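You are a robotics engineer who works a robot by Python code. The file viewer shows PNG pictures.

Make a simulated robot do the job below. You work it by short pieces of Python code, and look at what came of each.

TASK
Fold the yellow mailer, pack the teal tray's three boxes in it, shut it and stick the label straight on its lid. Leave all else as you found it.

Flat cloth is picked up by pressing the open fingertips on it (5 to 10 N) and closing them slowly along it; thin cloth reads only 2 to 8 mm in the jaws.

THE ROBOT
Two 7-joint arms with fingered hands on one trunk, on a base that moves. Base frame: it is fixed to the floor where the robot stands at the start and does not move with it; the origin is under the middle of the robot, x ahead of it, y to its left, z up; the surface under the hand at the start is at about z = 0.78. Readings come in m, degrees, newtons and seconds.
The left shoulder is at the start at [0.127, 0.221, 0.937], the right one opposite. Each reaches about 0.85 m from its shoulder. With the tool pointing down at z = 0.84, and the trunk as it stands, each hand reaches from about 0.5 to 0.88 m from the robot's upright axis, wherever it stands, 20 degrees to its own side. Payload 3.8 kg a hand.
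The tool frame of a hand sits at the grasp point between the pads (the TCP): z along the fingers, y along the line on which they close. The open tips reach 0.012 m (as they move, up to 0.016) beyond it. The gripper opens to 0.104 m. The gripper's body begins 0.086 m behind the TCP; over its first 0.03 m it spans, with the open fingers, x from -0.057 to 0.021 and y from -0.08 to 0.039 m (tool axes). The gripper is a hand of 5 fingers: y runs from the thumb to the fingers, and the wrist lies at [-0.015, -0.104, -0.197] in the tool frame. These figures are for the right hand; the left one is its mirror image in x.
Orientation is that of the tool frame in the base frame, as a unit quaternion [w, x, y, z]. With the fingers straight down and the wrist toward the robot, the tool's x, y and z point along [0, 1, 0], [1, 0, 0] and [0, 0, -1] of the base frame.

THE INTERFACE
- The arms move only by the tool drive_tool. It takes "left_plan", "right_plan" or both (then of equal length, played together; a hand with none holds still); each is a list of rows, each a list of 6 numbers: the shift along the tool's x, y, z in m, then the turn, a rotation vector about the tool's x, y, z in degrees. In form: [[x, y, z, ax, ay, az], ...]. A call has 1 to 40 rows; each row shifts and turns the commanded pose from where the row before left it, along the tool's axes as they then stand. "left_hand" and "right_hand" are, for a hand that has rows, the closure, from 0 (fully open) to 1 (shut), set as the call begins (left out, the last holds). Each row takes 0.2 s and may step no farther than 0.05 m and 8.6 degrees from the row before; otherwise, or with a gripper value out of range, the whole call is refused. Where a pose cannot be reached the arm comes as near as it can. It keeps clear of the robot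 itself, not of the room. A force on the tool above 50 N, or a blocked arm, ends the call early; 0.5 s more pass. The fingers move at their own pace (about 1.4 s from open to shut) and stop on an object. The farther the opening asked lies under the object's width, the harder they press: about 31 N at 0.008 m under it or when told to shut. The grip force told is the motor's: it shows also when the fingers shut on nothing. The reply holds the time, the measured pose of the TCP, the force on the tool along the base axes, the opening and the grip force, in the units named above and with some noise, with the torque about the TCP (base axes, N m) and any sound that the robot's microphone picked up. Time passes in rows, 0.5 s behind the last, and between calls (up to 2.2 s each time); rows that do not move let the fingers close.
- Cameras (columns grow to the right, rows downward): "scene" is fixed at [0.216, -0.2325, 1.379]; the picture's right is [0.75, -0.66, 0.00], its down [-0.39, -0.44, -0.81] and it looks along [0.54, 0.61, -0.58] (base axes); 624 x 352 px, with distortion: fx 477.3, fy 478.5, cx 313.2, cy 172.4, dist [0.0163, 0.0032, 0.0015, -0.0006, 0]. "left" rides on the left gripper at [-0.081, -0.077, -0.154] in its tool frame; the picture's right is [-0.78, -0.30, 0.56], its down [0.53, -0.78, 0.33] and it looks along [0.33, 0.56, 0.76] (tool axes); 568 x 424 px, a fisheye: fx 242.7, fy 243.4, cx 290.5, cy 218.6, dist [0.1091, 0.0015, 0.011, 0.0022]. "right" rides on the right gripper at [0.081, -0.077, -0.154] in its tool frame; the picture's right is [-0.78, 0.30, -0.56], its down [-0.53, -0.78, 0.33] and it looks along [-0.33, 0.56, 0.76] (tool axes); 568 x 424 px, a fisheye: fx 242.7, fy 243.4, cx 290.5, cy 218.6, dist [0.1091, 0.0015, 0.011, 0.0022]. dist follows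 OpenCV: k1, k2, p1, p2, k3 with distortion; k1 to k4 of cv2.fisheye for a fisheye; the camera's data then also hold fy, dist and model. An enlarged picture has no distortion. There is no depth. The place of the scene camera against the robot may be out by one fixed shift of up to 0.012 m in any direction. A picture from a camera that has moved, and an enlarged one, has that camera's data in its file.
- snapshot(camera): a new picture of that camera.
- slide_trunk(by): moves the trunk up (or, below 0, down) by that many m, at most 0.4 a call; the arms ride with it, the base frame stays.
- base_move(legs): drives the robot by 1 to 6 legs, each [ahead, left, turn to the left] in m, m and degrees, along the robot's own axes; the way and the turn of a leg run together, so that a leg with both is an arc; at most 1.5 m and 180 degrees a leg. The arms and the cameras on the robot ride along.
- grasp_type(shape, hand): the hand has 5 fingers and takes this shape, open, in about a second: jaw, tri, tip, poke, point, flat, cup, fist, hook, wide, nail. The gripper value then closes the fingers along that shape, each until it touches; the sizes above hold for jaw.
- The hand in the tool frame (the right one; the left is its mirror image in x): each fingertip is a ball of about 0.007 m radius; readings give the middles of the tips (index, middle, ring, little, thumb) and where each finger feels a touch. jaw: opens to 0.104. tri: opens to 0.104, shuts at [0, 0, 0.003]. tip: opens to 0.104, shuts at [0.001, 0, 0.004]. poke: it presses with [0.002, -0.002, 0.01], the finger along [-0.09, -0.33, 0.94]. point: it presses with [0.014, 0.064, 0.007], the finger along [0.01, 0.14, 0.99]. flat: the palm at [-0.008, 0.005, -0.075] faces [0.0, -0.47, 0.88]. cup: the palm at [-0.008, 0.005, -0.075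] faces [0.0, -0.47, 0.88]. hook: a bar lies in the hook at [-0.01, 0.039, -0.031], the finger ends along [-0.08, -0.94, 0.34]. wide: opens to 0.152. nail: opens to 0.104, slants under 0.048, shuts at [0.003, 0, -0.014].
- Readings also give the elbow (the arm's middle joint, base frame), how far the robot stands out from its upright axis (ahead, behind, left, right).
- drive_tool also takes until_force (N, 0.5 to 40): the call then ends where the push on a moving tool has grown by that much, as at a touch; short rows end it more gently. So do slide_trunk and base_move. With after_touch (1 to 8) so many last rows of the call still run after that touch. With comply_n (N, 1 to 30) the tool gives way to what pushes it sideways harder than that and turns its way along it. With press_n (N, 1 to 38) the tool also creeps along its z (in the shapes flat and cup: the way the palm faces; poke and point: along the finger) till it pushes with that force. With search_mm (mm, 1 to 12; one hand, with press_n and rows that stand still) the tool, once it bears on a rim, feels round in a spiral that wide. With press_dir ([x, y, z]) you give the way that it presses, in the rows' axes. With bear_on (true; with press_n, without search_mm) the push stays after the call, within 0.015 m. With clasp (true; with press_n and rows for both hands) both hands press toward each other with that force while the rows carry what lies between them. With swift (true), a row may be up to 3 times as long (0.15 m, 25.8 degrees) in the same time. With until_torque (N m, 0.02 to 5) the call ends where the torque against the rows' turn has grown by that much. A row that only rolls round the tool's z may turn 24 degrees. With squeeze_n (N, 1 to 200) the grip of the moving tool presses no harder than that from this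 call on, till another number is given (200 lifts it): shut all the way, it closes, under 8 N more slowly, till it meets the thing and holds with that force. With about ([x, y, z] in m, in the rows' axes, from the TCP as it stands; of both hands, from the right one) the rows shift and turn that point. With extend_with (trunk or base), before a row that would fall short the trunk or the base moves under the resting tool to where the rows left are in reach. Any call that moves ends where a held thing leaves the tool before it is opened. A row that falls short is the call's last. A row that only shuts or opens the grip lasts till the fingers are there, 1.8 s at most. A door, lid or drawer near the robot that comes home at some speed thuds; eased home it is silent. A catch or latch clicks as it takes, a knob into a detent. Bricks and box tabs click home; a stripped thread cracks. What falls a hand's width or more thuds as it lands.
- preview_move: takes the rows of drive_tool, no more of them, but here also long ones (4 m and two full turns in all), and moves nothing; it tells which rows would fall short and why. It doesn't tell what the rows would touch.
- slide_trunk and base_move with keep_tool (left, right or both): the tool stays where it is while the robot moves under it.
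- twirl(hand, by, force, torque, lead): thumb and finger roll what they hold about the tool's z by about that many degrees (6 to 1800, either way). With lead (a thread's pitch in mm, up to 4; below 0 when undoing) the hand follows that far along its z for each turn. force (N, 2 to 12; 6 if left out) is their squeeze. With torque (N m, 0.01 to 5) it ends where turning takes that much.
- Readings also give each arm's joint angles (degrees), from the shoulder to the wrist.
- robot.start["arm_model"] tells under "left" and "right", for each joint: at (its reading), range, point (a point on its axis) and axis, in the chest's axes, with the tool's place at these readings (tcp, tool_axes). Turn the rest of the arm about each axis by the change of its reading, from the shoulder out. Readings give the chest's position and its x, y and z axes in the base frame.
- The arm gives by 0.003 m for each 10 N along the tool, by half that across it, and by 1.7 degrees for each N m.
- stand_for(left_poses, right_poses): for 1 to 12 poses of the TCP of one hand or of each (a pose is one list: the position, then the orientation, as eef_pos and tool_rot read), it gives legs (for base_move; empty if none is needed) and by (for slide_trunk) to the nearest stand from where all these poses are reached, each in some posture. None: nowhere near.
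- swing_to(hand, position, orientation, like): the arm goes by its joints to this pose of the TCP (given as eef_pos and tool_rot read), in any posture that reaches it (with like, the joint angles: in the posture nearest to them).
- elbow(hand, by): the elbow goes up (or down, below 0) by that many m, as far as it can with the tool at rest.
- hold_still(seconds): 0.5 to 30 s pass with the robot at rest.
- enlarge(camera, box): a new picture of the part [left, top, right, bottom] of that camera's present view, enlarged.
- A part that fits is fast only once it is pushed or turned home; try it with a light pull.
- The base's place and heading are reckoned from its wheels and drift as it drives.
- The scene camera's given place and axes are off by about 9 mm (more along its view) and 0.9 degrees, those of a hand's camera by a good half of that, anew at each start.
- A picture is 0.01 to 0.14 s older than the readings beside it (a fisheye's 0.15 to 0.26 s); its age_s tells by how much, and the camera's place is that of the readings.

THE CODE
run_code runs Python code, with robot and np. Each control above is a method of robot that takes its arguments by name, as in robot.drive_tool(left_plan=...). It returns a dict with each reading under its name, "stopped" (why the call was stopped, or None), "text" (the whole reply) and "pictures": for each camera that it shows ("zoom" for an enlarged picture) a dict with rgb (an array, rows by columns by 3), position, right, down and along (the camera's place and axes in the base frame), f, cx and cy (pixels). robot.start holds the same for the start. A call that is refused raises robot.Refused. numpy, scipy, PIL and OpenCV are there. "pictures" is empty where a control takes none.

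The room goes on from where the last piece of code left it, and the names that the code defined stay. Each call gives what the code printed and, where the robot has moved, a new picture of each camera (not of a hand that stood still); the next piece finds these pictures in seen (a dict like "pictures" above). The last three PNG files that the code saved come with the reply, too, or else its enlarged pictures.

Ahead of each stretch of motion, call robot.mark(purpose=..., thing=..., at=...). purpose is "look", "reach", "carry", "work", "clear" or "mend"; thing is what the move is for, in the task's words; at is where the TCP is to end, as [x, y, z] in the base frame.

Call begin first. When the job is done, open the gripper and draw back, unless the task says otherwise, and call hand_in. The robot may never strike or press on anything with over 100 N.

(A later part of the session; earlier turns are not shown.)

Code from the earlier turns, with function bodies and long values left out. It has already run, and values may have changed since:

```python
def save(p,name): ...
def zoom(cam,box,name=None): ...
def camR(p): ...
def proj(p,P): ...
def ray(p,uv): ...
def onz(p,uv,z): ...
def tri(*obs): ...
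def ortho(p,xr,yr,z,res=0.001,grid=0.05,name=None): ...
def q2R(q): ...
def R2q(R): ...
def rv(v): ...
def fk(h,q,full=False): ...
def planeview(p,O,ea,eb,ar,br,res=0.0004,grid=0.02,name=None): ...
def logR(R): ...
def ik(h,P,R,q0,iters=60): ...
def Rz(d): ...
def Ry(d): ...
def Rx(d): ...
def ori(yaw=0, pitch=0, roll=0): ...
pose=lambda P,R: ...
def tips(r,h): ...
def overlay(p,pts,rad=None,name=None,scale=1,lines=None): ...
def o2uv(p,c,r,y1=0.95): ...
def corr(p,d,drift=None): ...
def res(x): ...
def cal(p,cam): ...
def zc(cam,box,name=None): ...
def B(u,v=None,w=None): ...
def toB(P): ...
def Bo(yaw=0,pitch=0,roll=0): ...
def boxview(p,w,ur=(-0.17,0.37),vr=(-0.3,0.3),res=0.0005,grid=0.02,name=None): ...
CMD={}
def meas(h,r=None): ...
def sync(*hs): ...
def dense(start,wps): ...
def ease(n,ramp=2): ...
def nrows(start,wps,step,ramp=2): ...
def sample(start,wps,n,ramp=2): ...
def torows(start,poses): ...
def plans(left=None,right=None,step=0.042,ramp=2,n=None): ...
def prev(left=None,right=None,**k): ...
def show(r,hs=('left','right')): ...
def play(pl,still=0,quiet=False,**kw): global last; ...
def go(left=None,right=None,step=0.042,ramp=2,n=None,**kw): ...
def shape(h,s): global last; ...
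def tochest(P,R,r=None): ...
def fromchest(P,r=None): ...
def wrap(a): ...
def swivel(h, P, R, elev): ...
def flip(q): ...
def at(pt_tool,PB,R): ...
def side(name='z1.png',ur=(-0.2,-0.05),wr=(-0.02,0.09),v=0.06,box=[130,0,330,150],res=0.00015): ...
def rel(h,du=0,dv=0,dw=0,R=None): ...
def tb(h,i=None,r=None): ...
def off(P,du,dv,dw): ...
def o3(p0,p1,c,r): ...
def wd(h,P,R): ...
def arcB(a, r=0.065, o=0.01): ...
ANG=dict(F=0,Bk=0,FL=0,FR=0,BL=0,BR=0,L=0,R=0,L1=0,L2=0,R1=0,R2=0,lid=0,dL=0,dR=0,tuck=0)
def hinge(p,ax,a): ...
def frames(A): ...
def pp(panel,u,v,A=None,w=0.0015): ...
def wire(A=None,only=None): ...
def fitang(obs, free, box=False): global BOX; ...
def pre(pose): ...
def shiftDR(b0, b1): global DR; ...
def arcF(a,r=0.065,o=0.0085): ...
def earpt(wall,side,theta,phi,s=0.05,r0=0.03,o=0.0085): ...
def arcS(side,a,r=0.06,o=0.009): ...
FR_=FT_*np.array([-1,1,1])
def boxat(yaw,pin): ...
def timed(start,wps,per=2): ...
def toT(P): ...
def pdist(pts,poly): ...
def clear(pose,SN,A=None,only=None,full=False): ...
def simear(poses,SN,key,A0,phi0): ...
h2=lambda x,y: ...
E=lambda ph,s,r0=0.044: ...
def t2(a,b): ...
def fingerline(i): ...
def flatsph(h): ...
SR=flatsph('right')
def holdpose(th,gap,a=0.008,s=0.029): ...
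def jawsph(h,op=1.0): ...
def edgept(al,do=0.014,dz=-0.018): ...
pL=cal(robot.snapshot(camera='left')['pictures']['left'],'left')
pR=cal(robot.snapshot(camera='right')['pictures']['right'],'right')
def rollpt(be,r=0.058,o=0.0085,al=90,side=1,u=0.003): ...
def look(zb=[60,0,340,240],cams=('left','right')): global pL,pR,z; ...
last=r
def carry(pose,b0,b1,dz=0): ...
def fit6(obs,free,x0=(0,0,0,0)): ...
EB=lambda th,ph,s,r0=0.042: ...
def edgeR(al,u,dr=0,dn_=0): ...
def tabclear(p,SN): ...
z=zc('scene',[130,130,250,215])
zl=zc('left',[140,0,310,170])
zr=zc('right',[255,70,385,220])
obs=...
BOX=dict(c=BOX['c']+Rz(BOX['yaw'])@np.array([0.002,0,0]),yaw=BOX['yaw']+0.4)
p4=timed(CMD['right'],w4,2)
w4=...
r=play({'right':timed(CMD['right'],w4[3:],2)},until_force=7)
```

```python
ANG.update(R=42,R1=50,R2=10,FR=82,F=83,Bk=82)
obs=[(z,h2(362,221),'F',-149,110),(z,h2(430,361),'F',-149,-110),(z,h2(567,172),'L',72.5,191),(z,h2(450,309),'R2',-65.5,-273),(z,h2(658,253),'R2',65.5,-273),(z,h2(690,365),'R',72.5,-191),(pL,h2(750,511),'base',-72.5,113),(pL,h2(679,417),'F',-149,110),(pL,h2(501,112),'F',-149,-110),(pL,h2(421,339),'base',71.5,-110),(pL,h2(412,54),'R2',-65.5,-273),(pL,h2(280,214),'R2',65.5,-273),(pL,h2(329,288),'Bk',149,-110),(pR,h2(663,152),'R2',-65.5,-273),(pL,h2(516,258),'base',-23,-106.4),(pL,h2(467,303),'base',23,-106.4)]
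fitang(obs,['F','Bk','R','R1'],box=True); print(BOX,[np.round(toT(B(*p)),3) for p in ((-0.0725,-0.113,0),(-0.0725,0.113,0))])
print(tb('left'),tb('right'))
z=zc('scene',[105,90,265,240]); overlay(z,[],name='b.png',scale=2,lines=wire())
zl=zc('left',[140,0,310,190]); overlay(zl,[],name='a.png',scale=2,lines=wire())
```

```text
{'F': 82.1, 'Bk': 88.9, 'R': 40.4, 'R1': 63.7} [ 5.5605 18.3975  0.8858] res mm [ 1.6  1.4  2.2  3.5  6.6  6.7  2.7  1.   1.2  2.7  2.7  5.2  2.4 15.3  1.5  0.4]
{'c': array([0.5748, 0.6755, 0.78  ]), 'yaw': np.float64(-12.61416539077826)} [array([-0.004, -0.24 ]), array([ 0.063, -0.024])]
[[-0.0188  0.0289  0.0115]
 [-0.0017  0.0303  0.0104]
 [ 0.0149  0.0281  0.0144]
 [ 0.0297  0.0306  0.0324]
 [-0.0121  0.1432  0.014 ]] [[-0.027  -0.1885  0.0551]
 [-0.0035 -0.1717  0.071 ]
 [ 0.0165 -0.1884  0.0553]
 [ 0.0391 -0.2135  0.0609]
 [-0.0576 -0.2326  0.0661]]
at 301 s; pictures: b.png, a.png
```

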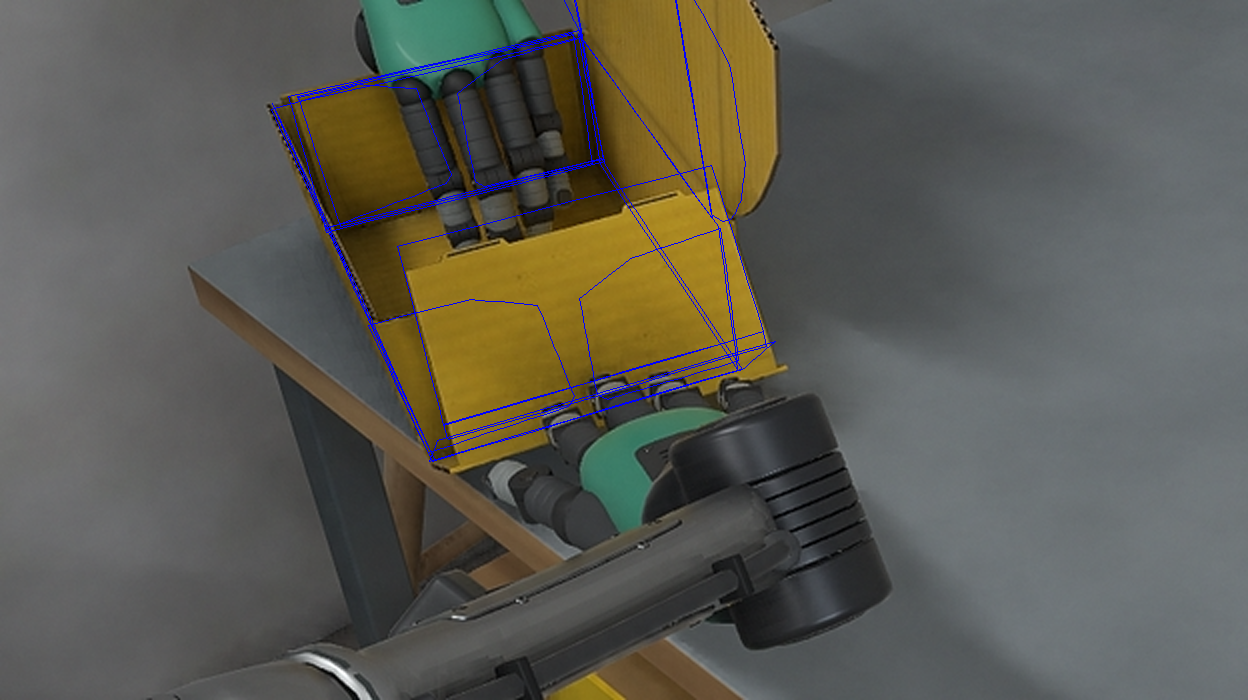

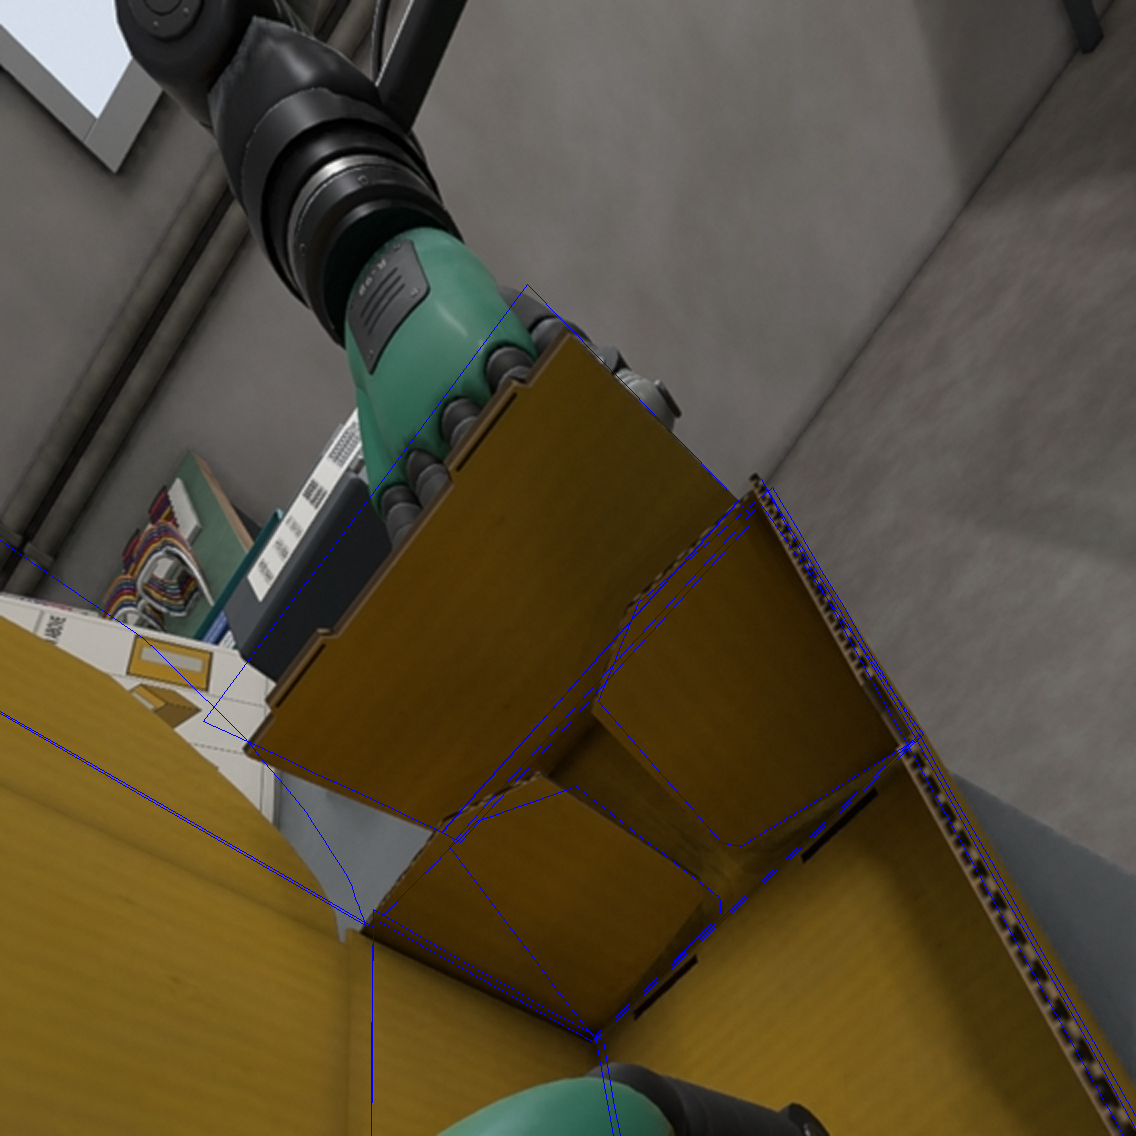

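```python
ANG.update(Bk=82,F=82)
P,R=CMD['right']; t0=toB(P+R@FR_[1]); print(t0)
w4=[at(FR_[1],(-0.003,t0[1]-0.006,0.046),Bo(90,16)),at(FR_[1],(-0.003,-0.177,0.041),Bo(90,16)),at(FR_[1],(-0.003,-0.163,0.049),Bo(90,15)),at(FR_[1],(-0.003,-0.146,0.057),Bo(90,14)),at(FR_[1],(-0.003,-0.128,0.061),Bo(90,13))]
p4=w4[:2]+timed(w4[1],w4[2:],2)
print(robot.preview_move(right_plan=torows(CMD['right'],p4))['text'])
robot.mark(purpose='work',thing='yellow mailer: raise the right side wall',at=[float(x) for x in w4[-1][0]])
r=play({'right':p4},until_force=6); show(r,('left',)); print(tb('right'))
ANG.update(R=85,R1=45,R2=5,FR=90,BR=90)
look([90,40,290,270])
```

```text
[-0.0044 -0.178   0.0523]
every row is in reach
right fingertips at the last pose, as now bent (base frame): [[0.519, 0.546, 0.844], [0.544, 0.552, 0.844], [0.562, 0.538, 0.845], [0.579, 0.509, 0.851], [0.481, 0.51, 0.858]]
t 304.9 stopped: stopped in row 4 (right hand): the force on the tool changed by as much as was asked; the commanded pose now lies on the row's line, as far along as the tool got
  > left_touch: [-, [0.009, 0.0603, 0.0108], -, -, [-0.0094, -0.0291, -0.0641]]
  > right_touch: [-, [-0.0107, 0.1102, -0.0175], -, -, -]
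  > right joints allow a turn about the tool's z of: [30.0, -130.0]
  > stopped in row 4 (right hand): the force on the tool changed by as much as was asked; the commanded pose now lies on the row's line, as far along as the tool got
  right B [-0.0146 -0.2686  0.0026] F(B) [-1.3 -5.5  2. ] w 0.0001 g 0.1 q [111.0, 89.0, -123.3, 107.3, 144.5, -45.8, -89.0] err [0. 0. 0.] 0.0
t 304.9 stopped: stopped in row 4 (right hand): the force on the tool changed by as much as was asked; the commanded pose now lies on the row's line, as far along as the tool got
  > left_touch: [-, [0.009, 0.0603, 0.0108], -, -, [-0.0094, -0.0291, -0.0641]]
  > right_touch: [-, [-0.0107, 0.1102, -0.0175], -, -, -]
  > right joints allow a turn about the tool's z of: [30.0, -130.0]
  > stopped in row 4 (right hand): the force on the tool changed by as much as was asked; the commanded pose now lies on the row's line, as far along as the tool got
  left B [-0.0127  0.0866  0.0147] F(B) [ 0.5  7.6 16.9] w 0.0908 g 0.0 q [68.8, 21.9, -50.0, 71.5, 86.5, -90.0, -70.8] err [-2.2  1.1  0.4] 0.3
[[-0.0259 -0.1838  0.0545]
 [-0.0033 -0.1718  0.0539]
 [ 0.0176 -0.1829  0.0543]
 [ 0.0407 -0.2077  0.0592]
 [-0.0557 -0.2286  0.0647]]
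at 307 s; pictures: scene, right, b.png, a.png, c.png
```

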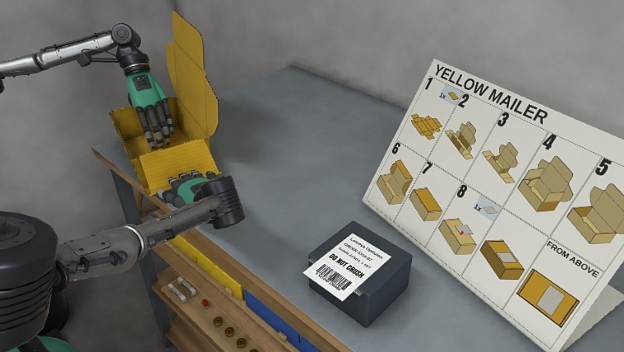

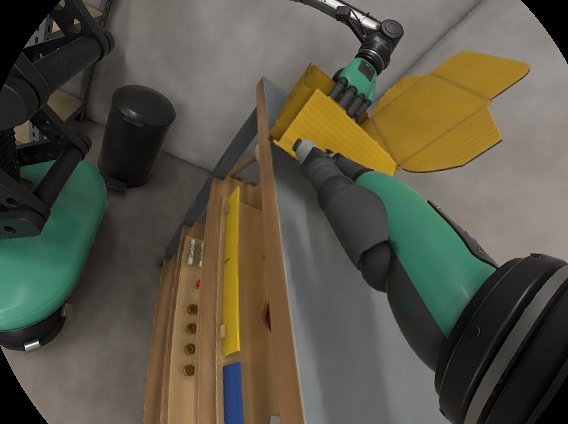

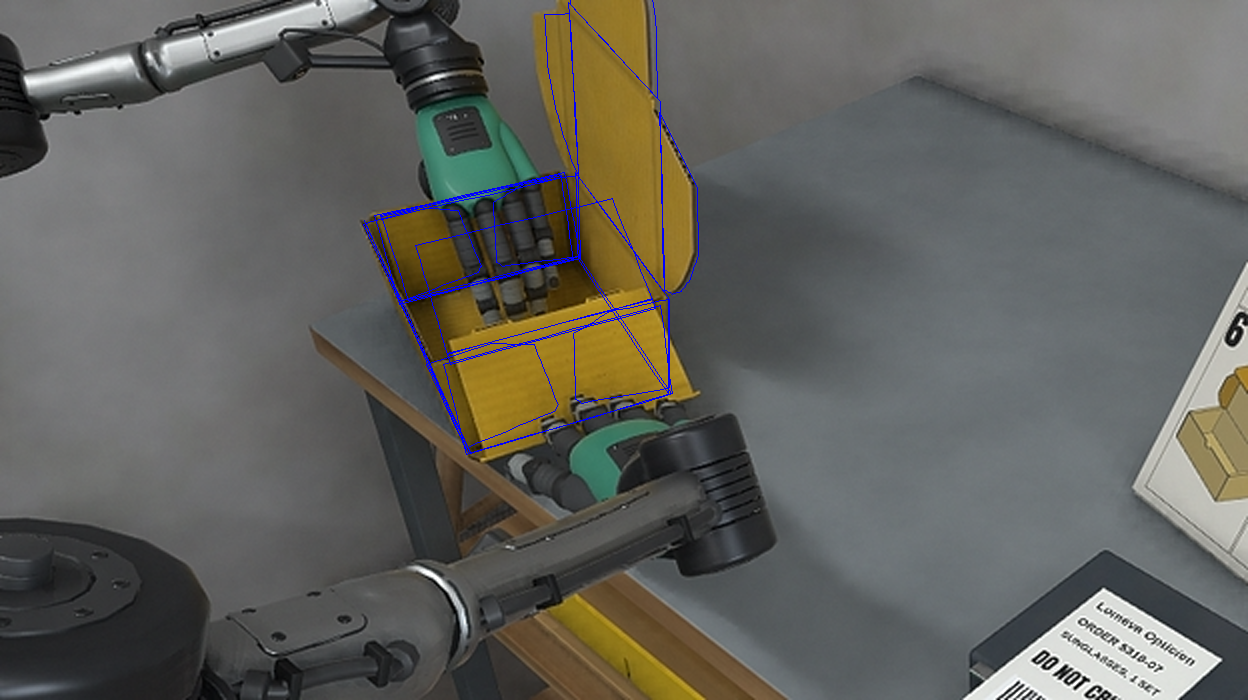

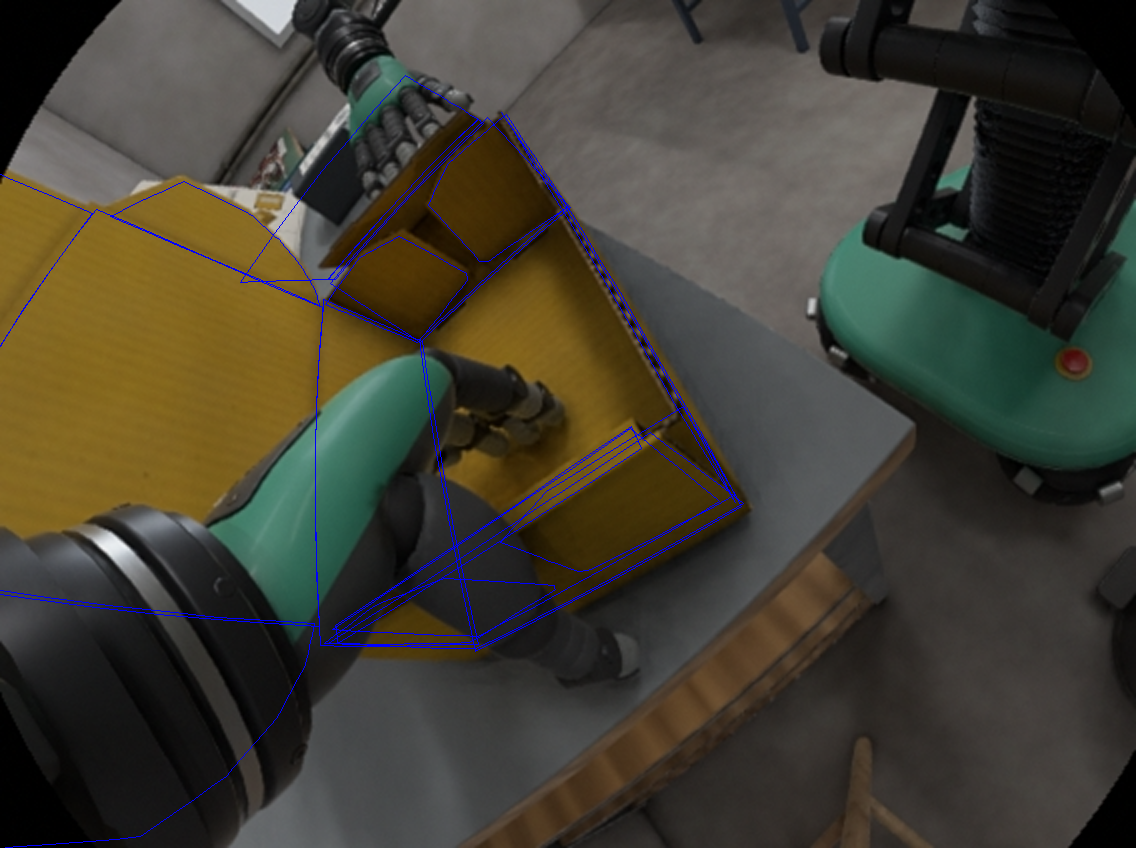

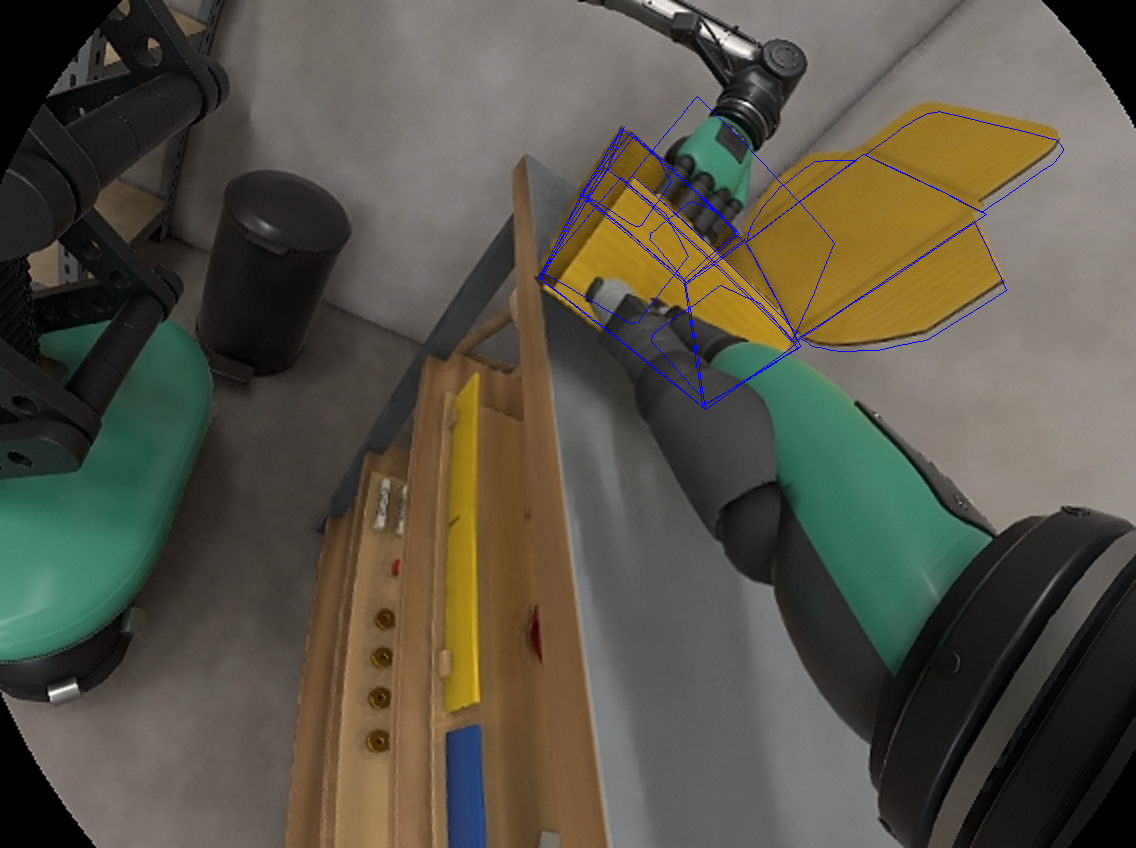

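```python
w4=[at(FR_[1],(-0.003,-0.200,0.052),Bo(90,16)),at(FR_[1],(-0.003,-0.222,0.035),Bo(90,18)),at(FR_[1],(-0.003,-0.215,0.013),Bo(90,20))]
p4=sample(CMD['right'],w4,5); print([tabclear(p,SR) for p in p4])
print(robot.preview_move(right_plan=torows(CMD['right'],p4))['text'])
robot.mark(purpose='mend',thing='yellow mailer: get under the right outer wall',at=[float(x) for x in w4[-1][0]])
r=play({'right':p4},still=1); show(r,('left',)); print(tb('right'))
ANG.update(R=22,R1=50,R2=5,FR=78,BR=88)
look([120,120,260,230])
```

```text
[(np.float64(45.1), 'I0.0'), (np.float64(44.6), 'I0.0'), (np.float64(28.4), 'I0.0'), (np.float64(11.9), 'I0.0'), (np.float64(4.6), 'I0.0')]
every row is in reach
right fingertips at the last pose, as now bent (base frame): [[0.5, 0.461, 0.789], [0.525, 0.467, 0.796], [0.543, 0.453, 0.79], [0.56, 0.423, 0.794], [0.462, 0.424, 0.799]]
t 311.0 stopped: None
  > left_touch: [-, [0.0085, 0.0626, 0.011], -, -, [-0.0096, -0.0289, -0.0636]]
  > right joints allow a turn about the tool's z of: [40.0, -120.0]
  right B [-0.014  -0.3109 -0.0419] F(B) [-0.2  0.1 -0.1] w 0.0001 g 0.0 q [105.6, 88.0, -125.7, 99.2, 153.6, -48.5, -103.8] err [-0.5 -2.5 -1.1] 2.3
t 311.0 stopped: None
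  > left_touch: [-, [0.0085, 0.0626, 0.011], -, -, [-0.0096, -0.0289, -0.0636]]
  > right joints allow a turn about the tool's z of: [40.0, -120.0]
  left B [-0.0124  0.0868  0.0148] F(B) [-0.1  7.3 18.9] w 0.0924 g 0.1 q [68.8, 22.0, -50.1, 71.7, 86.4, -90.0, -70.7] err [-1.9  1.3  0.5] 0.3
[[-0.0261 -0.2266  0.0106]
 [-0.0036 -0.2173  0.0062]
 [ 0.0174 -0.2255  0.0107]
 [ 0.0407 -0.2502  0.0154]
 [-0.0556 -0.2716  0.0204]]
at 314 s; pictures: scene, right, b.png, a.png, c.png
```

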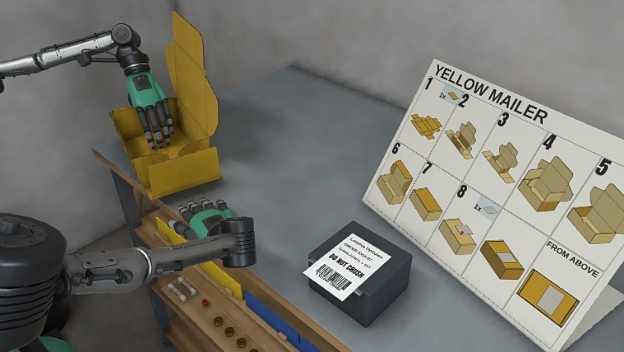

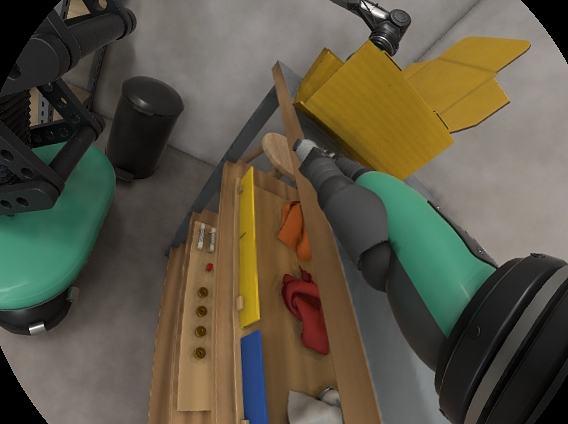

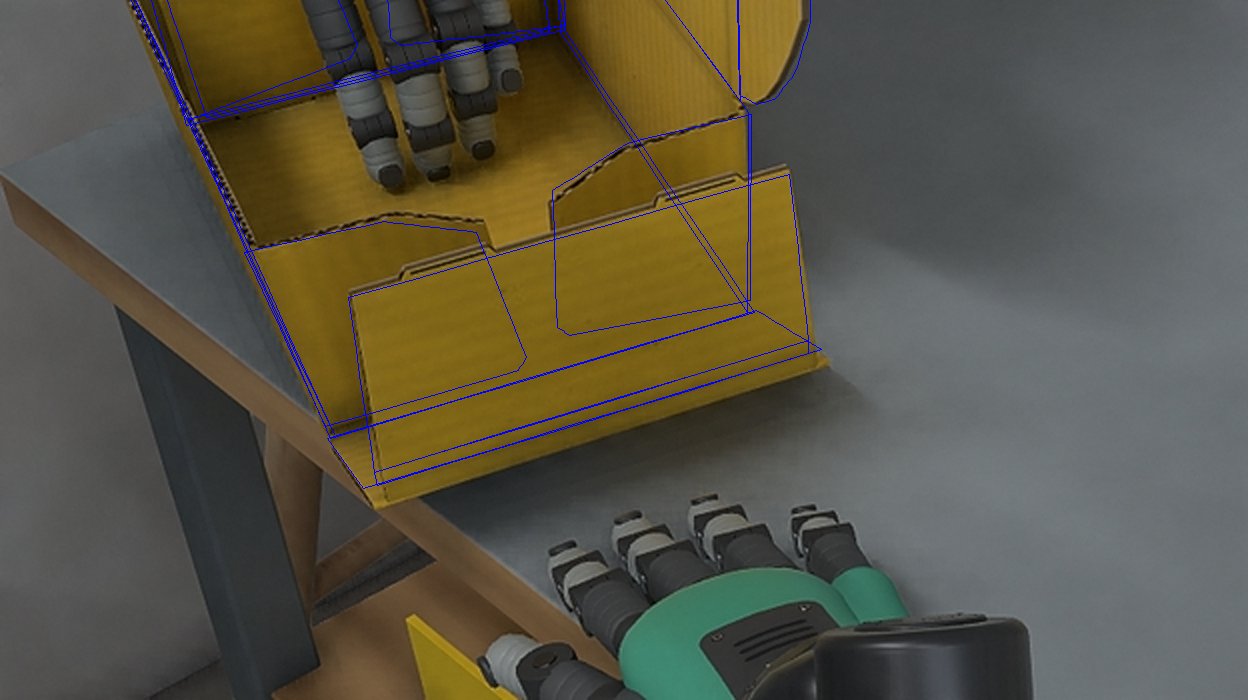

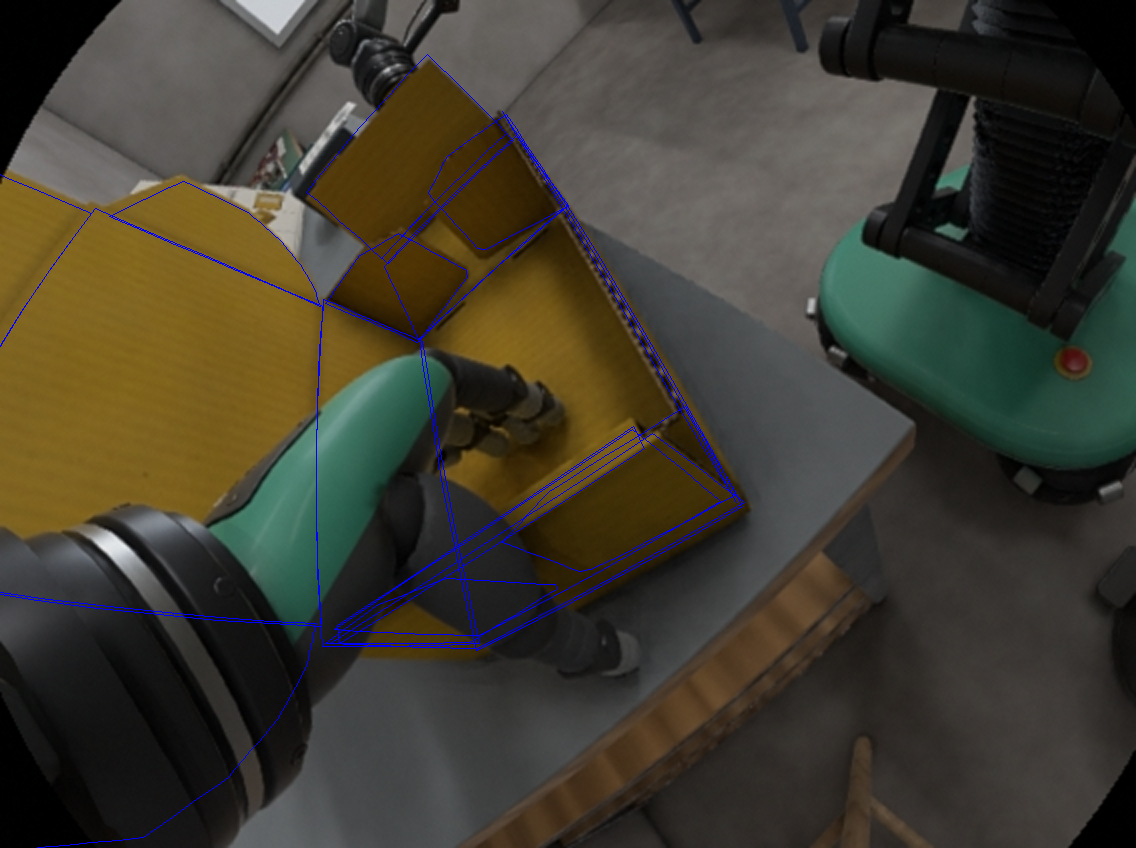

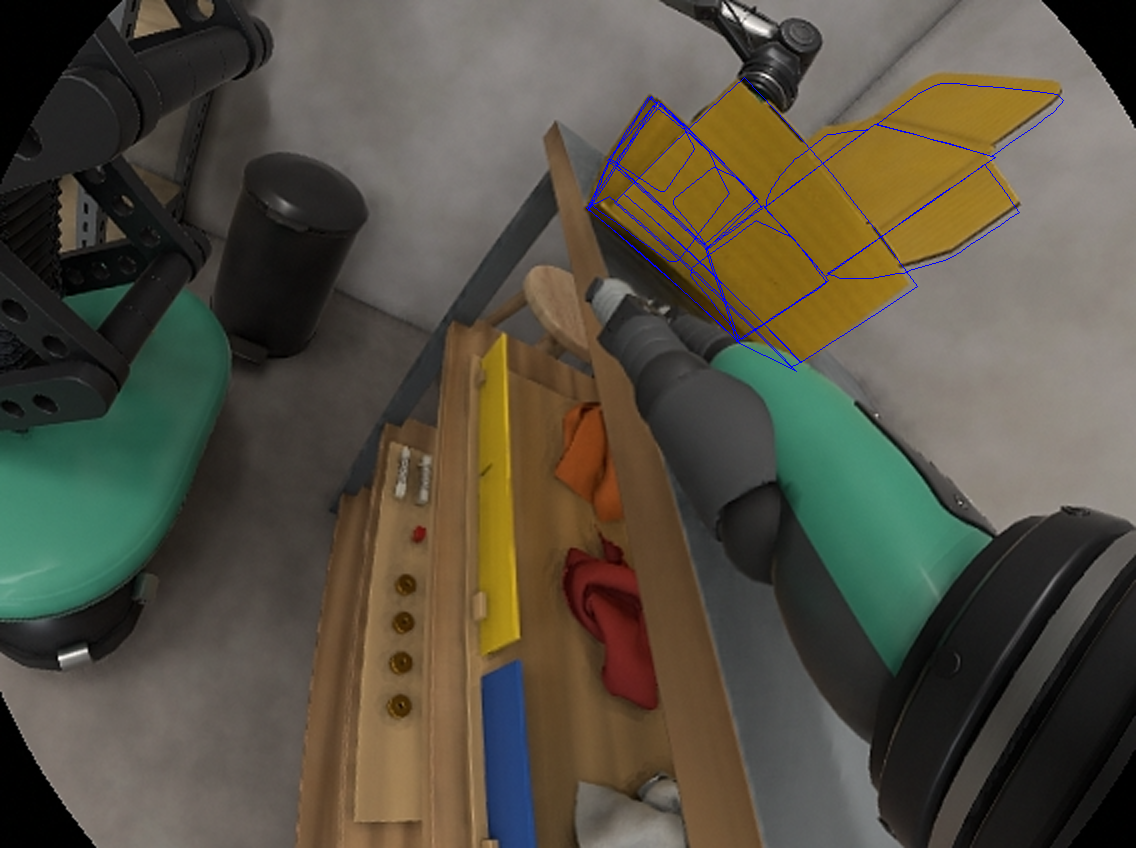

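```python
print(last['right_fingertips']); P,R=meas('right'); print(np.degrees(logR(CMD['right'][1].T@R)))
bz=0.006
w4=[at(FR_[1],(-0.003,-0.195,0.0105+bz),Bo(90,19)),at(FR_[1],(-0.003,-0.176,0.011+bz),Bo(90,19)),at(FR_[1],(-0.003,-0.170,0.023+bz*0.8),Bo(90,18)),at(FR_[1],(-0.003,-0.162,0.037+bz*0.6),Bo(90,17)),at(FR_[1],(-0.003,-0.152,0.048+bz*0.4),Bo(90,16)),at(FR_[1],(-0.003,-0.140,0.056),Bo(90,15)),at(FR_[1],(-0.003,-0.126,0.060),Bo(90,14))]
print(robot.preview_move(right_plan=torows(CMD['right'],w4))['text'])
robot.mark(purpose='work',thing='yellow mailer: raise the right side wall',at=[float(x) for x in w4[-1][0]])
r=play({'right':w4},until_force=6); show(r,('left',)); print(tb('right'))
ANG.update(R=85,R1=55,R2=5,FR=90,BR=90)
look([90,40,290,270])
```

```text
[[0.0119, 0.0963, -0.0244], [-0.0106, 0.1038, -0.0173], [-0.0316, 0.0973, -0.0241], [-0.0548, 0.0752, -0.0361], [0.0415, 0.0564, -0.0474]]
[ 2.2864  0.0006 -0.062 ]
every row is in reach
right fingertips at the last pose, as now bent (base frame): [[0.52, 0.55, 0.835], [0.544, 0.554, 0.829], [0.563, 0.542, 0.835], [0.58, 0.513, 0.842], [0.482, 0.514, 0.849]]
t 320.6 stopped: None
  > left_touch: [-, [0.0084, 0.0624, 0.0118], -, -, [-0.0088, -0.0287, -0.0643]]
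  > right_touch: [-, [-0.0061, 0.1165, -0.0218], -, -, -]
  > right joints allow a turn about the tool's z of: [30.0, -150.0]
  right B [-0.0141 -0.2226  0.0111] F(B) [-0.3 -2.4  0.8] w 0.0959 g 0.1 q [110.6, 83.1, -119.9, 111.6, 133.3, -40.6, -73.1] err [-0.6  1.9 -5.2] 1.7
t 320.6 stopped: None
  > left_touch: [-, [0.0084, 0.0624, 0.0118], -, -, [-0.0088, -0.0287, -0.0643]]
  > right_touch: [-, [-0.0061, 0.1165, -0.0218], -, -, -]
  > right joints allow a turn about the tool's z of: [30.0, -150.0]
  left B [-0.0119  0.0858  0.014 ] F(B) [-0.5  6.2 18.3] w 0.0929 g 0.1 q [68.8, 21.9, -50.1, 71.7, 86.5, -90.0, -70.7] err [-1.4  0.3 -0.3] 0.4
[[-0.0267 -0.1346  0.0556]
 [-0.0047 -0.1223  0.0583]
 [ 0.0192 -0.1323  0.0558]
 [ 0.0404 -0.1568  0.0626]
 [-0.0559 -0.1775  0.0692]]
at 323 s; pictures: scene, right, b.png, a.png, c.png
```

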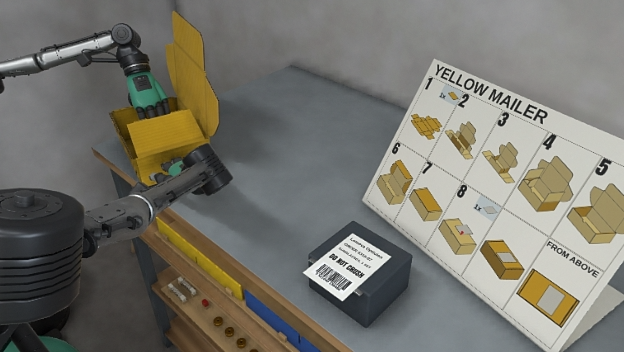

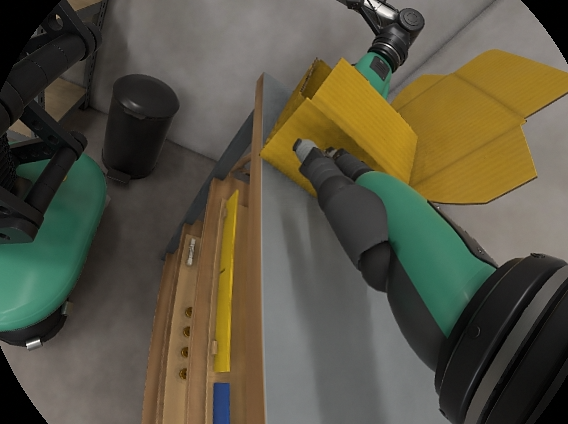

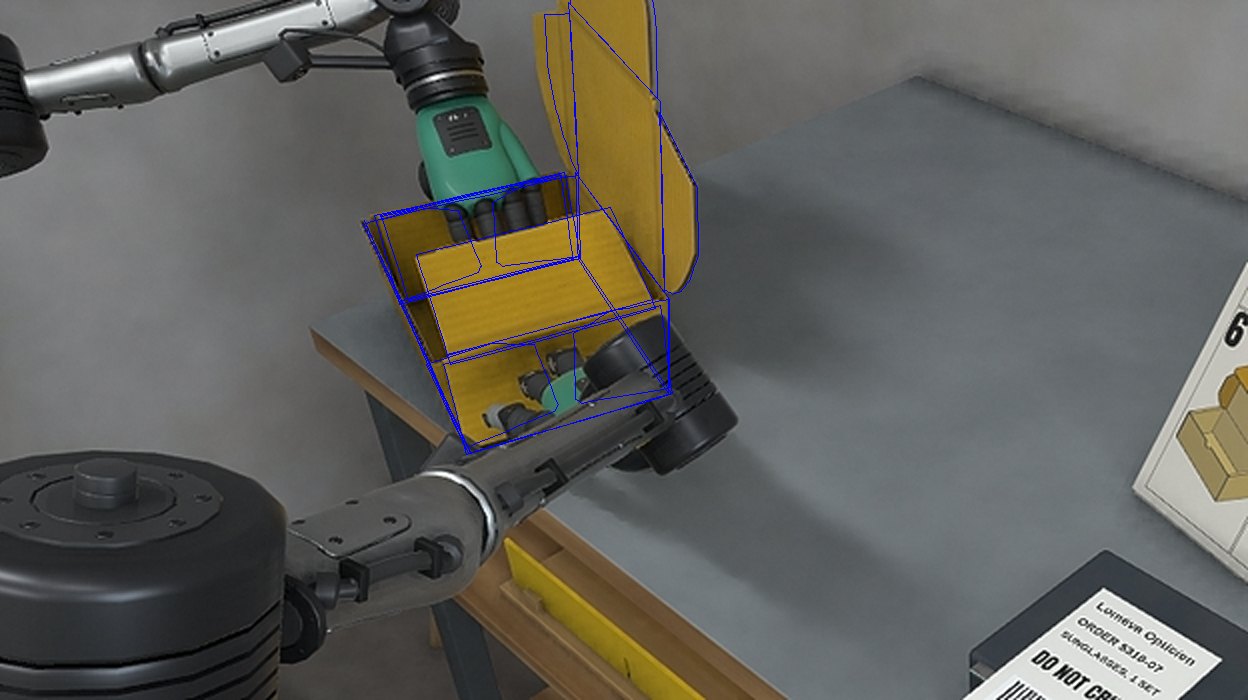

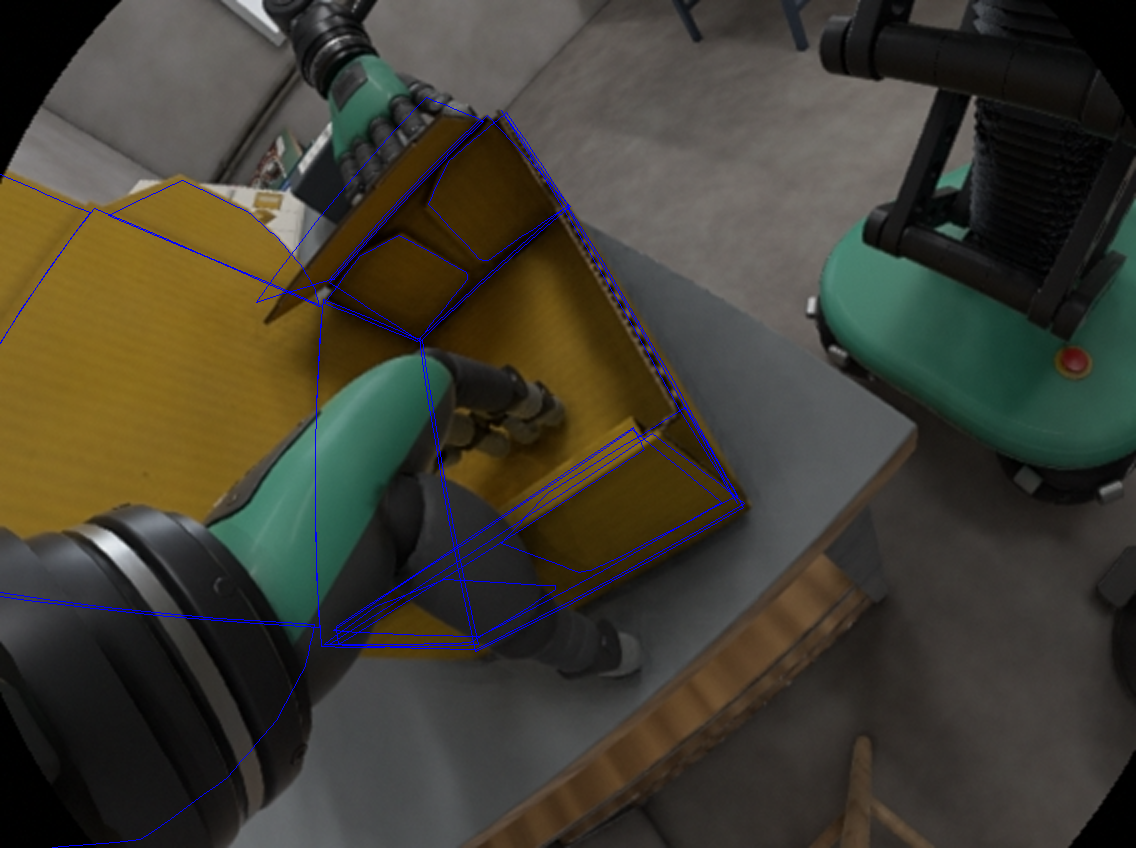

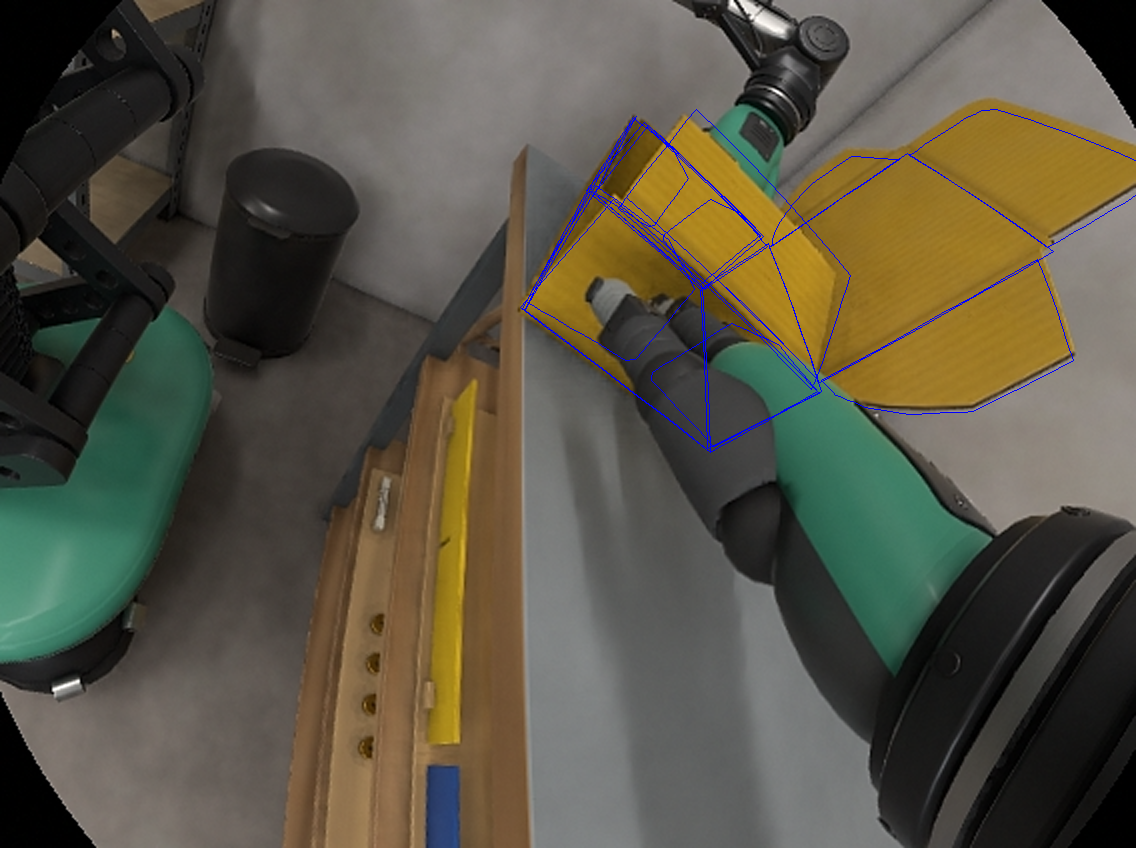

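```python
sync('right')
wb_=[at(FR_[1],(-0.003,-0.160,0.054),Bo(90,15)),at(FR_[1],(-0.003,-0.198,0.066),Bo(90,18)),(B(-0.008,-0.295,0.065),Bo(90,27))]
pb=sample(CMD['right'],wb_,6)
TH=np.array([0,-0.0365,0.002]); MI=np.array([-0.011,0.0355,0.004])
wg=[at(MI,(0.003,-0.178,0.116),Bo(90,42)),at(MI,(0.003,-0.150,0.110),Bo(90,43)),at(MI,(0.003,-0.120,0.106),Bo(90,43)),at(MI,(0.003,-0.095,0.106),Bo(90,43)),at(TH,(-0.008,-0.1215,0.058),Bo(90,42))]
wr_=[at(TH,(-0.008,-0.1215,0.057),Bo(90,28)),at(TH,(-0.008,-0.1225,0.054),Bo(90,14)),at(TH,(-0.008,-0.127,0.047),Bo(90,2)),at(MI,(0.003,-0.068,0.035),Bo(90,0)),at(MI,(0.003,-0.081,0.029),Bo(90,0))]
SJh=jawsph('right',0.55)
for w in wg+wr_: print(np.round(toB(w[0]),3),'mid',np.round(toB(w[0]+w[1]@MI),3),'th',np.round(toB(w[0]+w[1]@TH),3),wd('right',*w))
print(robot.preview_move(right_plan=torows(CMD['right'],pb+timed(wb_[-1],wg+wr_,2)))['text'])
```

```text
[-0.008 -0.207  0.095] mid [ 0.003 -0.178  0.116] th [-0.008 -0.233  0.069] 0.417
[-0.008 -0.179  0.089] mid [ 0.003 -0.15   0.11 ] th [-0.008 -0.204  0.062] 0.415
[-0.008 -0.149  0.085] mid [ 0.003 -0.12   0.106] th [-0.008 -0.174  0.058] 0.413
[-0.008 -0.124  0.085] mid [ 0.003 -0.095  0.106] th [-0.008 -0.149  0.058] 0.412
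[-0.008 -0.096  0.084] mid [ 0.003 -0.067  0.105] th [-0.008 -0.122  0.058] 0.411
[-0.008 -0.09   0.076] mid [ 0.003 -0.057  0.089] th [-0.008 -0.122  0.057] 0.401
[-0.008 -0.088  0.065] mid [ 0.003 -0.052  0.069] th [-0.008 -0.122  0.054] 0.401
[-0.008 -0.091  0.05 ] mid [ 0.003 -0.055  0.048] th [-0.008 -0.127  0.047] 0.408
[-0.008 -0.104  0.039] mid [ 0.003 -0.068  0.035] th [-0.008 -0.14   0.037] 0.407
[-0.008 -0.117  0.033] mid [ 0.003 -0.081  0.029] th [-0.008 -0.153  0.031] 0.405
every row is in reach
right fingertips at the last pose, as now bent (base frame): [[0.55, 0.659, 0.837], [0.575, 0.663, 0.829], [0.595, 0.651, 0.836], [0.611, 0.624, 0.848], [0.514, 0.627, 0.86]]
at 325 s; pictures: scene
```

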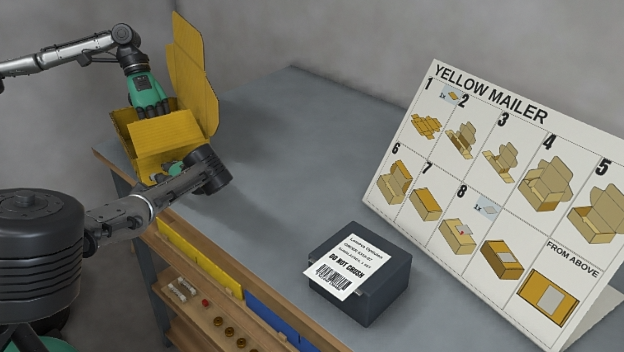

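```python
robot.mark(purpose='reach',thing='yellow mailer: right inner wall',at=[float(x) for x in wg[0][0]])
r=play({'right':pb})
shape('right','jaw'); print(tb('right'))
ANG.update(R=45,R1=55,R2=5,FR=86,BR=88)
look([120,110,260,220],cams=('left',))
```

```text
t 327.3 stopped: None
  > left_touch: [-, [0.0082, 0.0622, 0.0108], -, -, [-0.0086, -0.0292, -0.0644]]
  > right joints allow a turn about the tool's z of: [50.0, -120.0]
  right B [-0.0066 -0.2961  0.0657] F(B) [-0.4 -0.6 -0.3] w 0.0959 g 0.1 q [108.8, 94.8, -114.5, 103.8, 154.6, -57.8, -94.3] err [ 1.4 -1.1  0.7] 0.5
right jaw [[0.0071, 0.0602, 0.0011], [-0.0105, 0.0594, 0.0036], [-0.0281, 0.0622, -0.0016], [-0.0445, 0.0597, -0.0218], [0.0086, -0.054, 0.0034]] 0.1001
[[-0.0138 -0.2417  0.0917]
 [ 0.0038 -0.2412  0.089 ]
 [ 0.0214 -0.241   0.0948]
 [ 0.038  -0.2522  0.1116]
 [-0.0151 -0.3426  0.0381]]
at 330 s; pictures: scene, right, b.png, a.png
```

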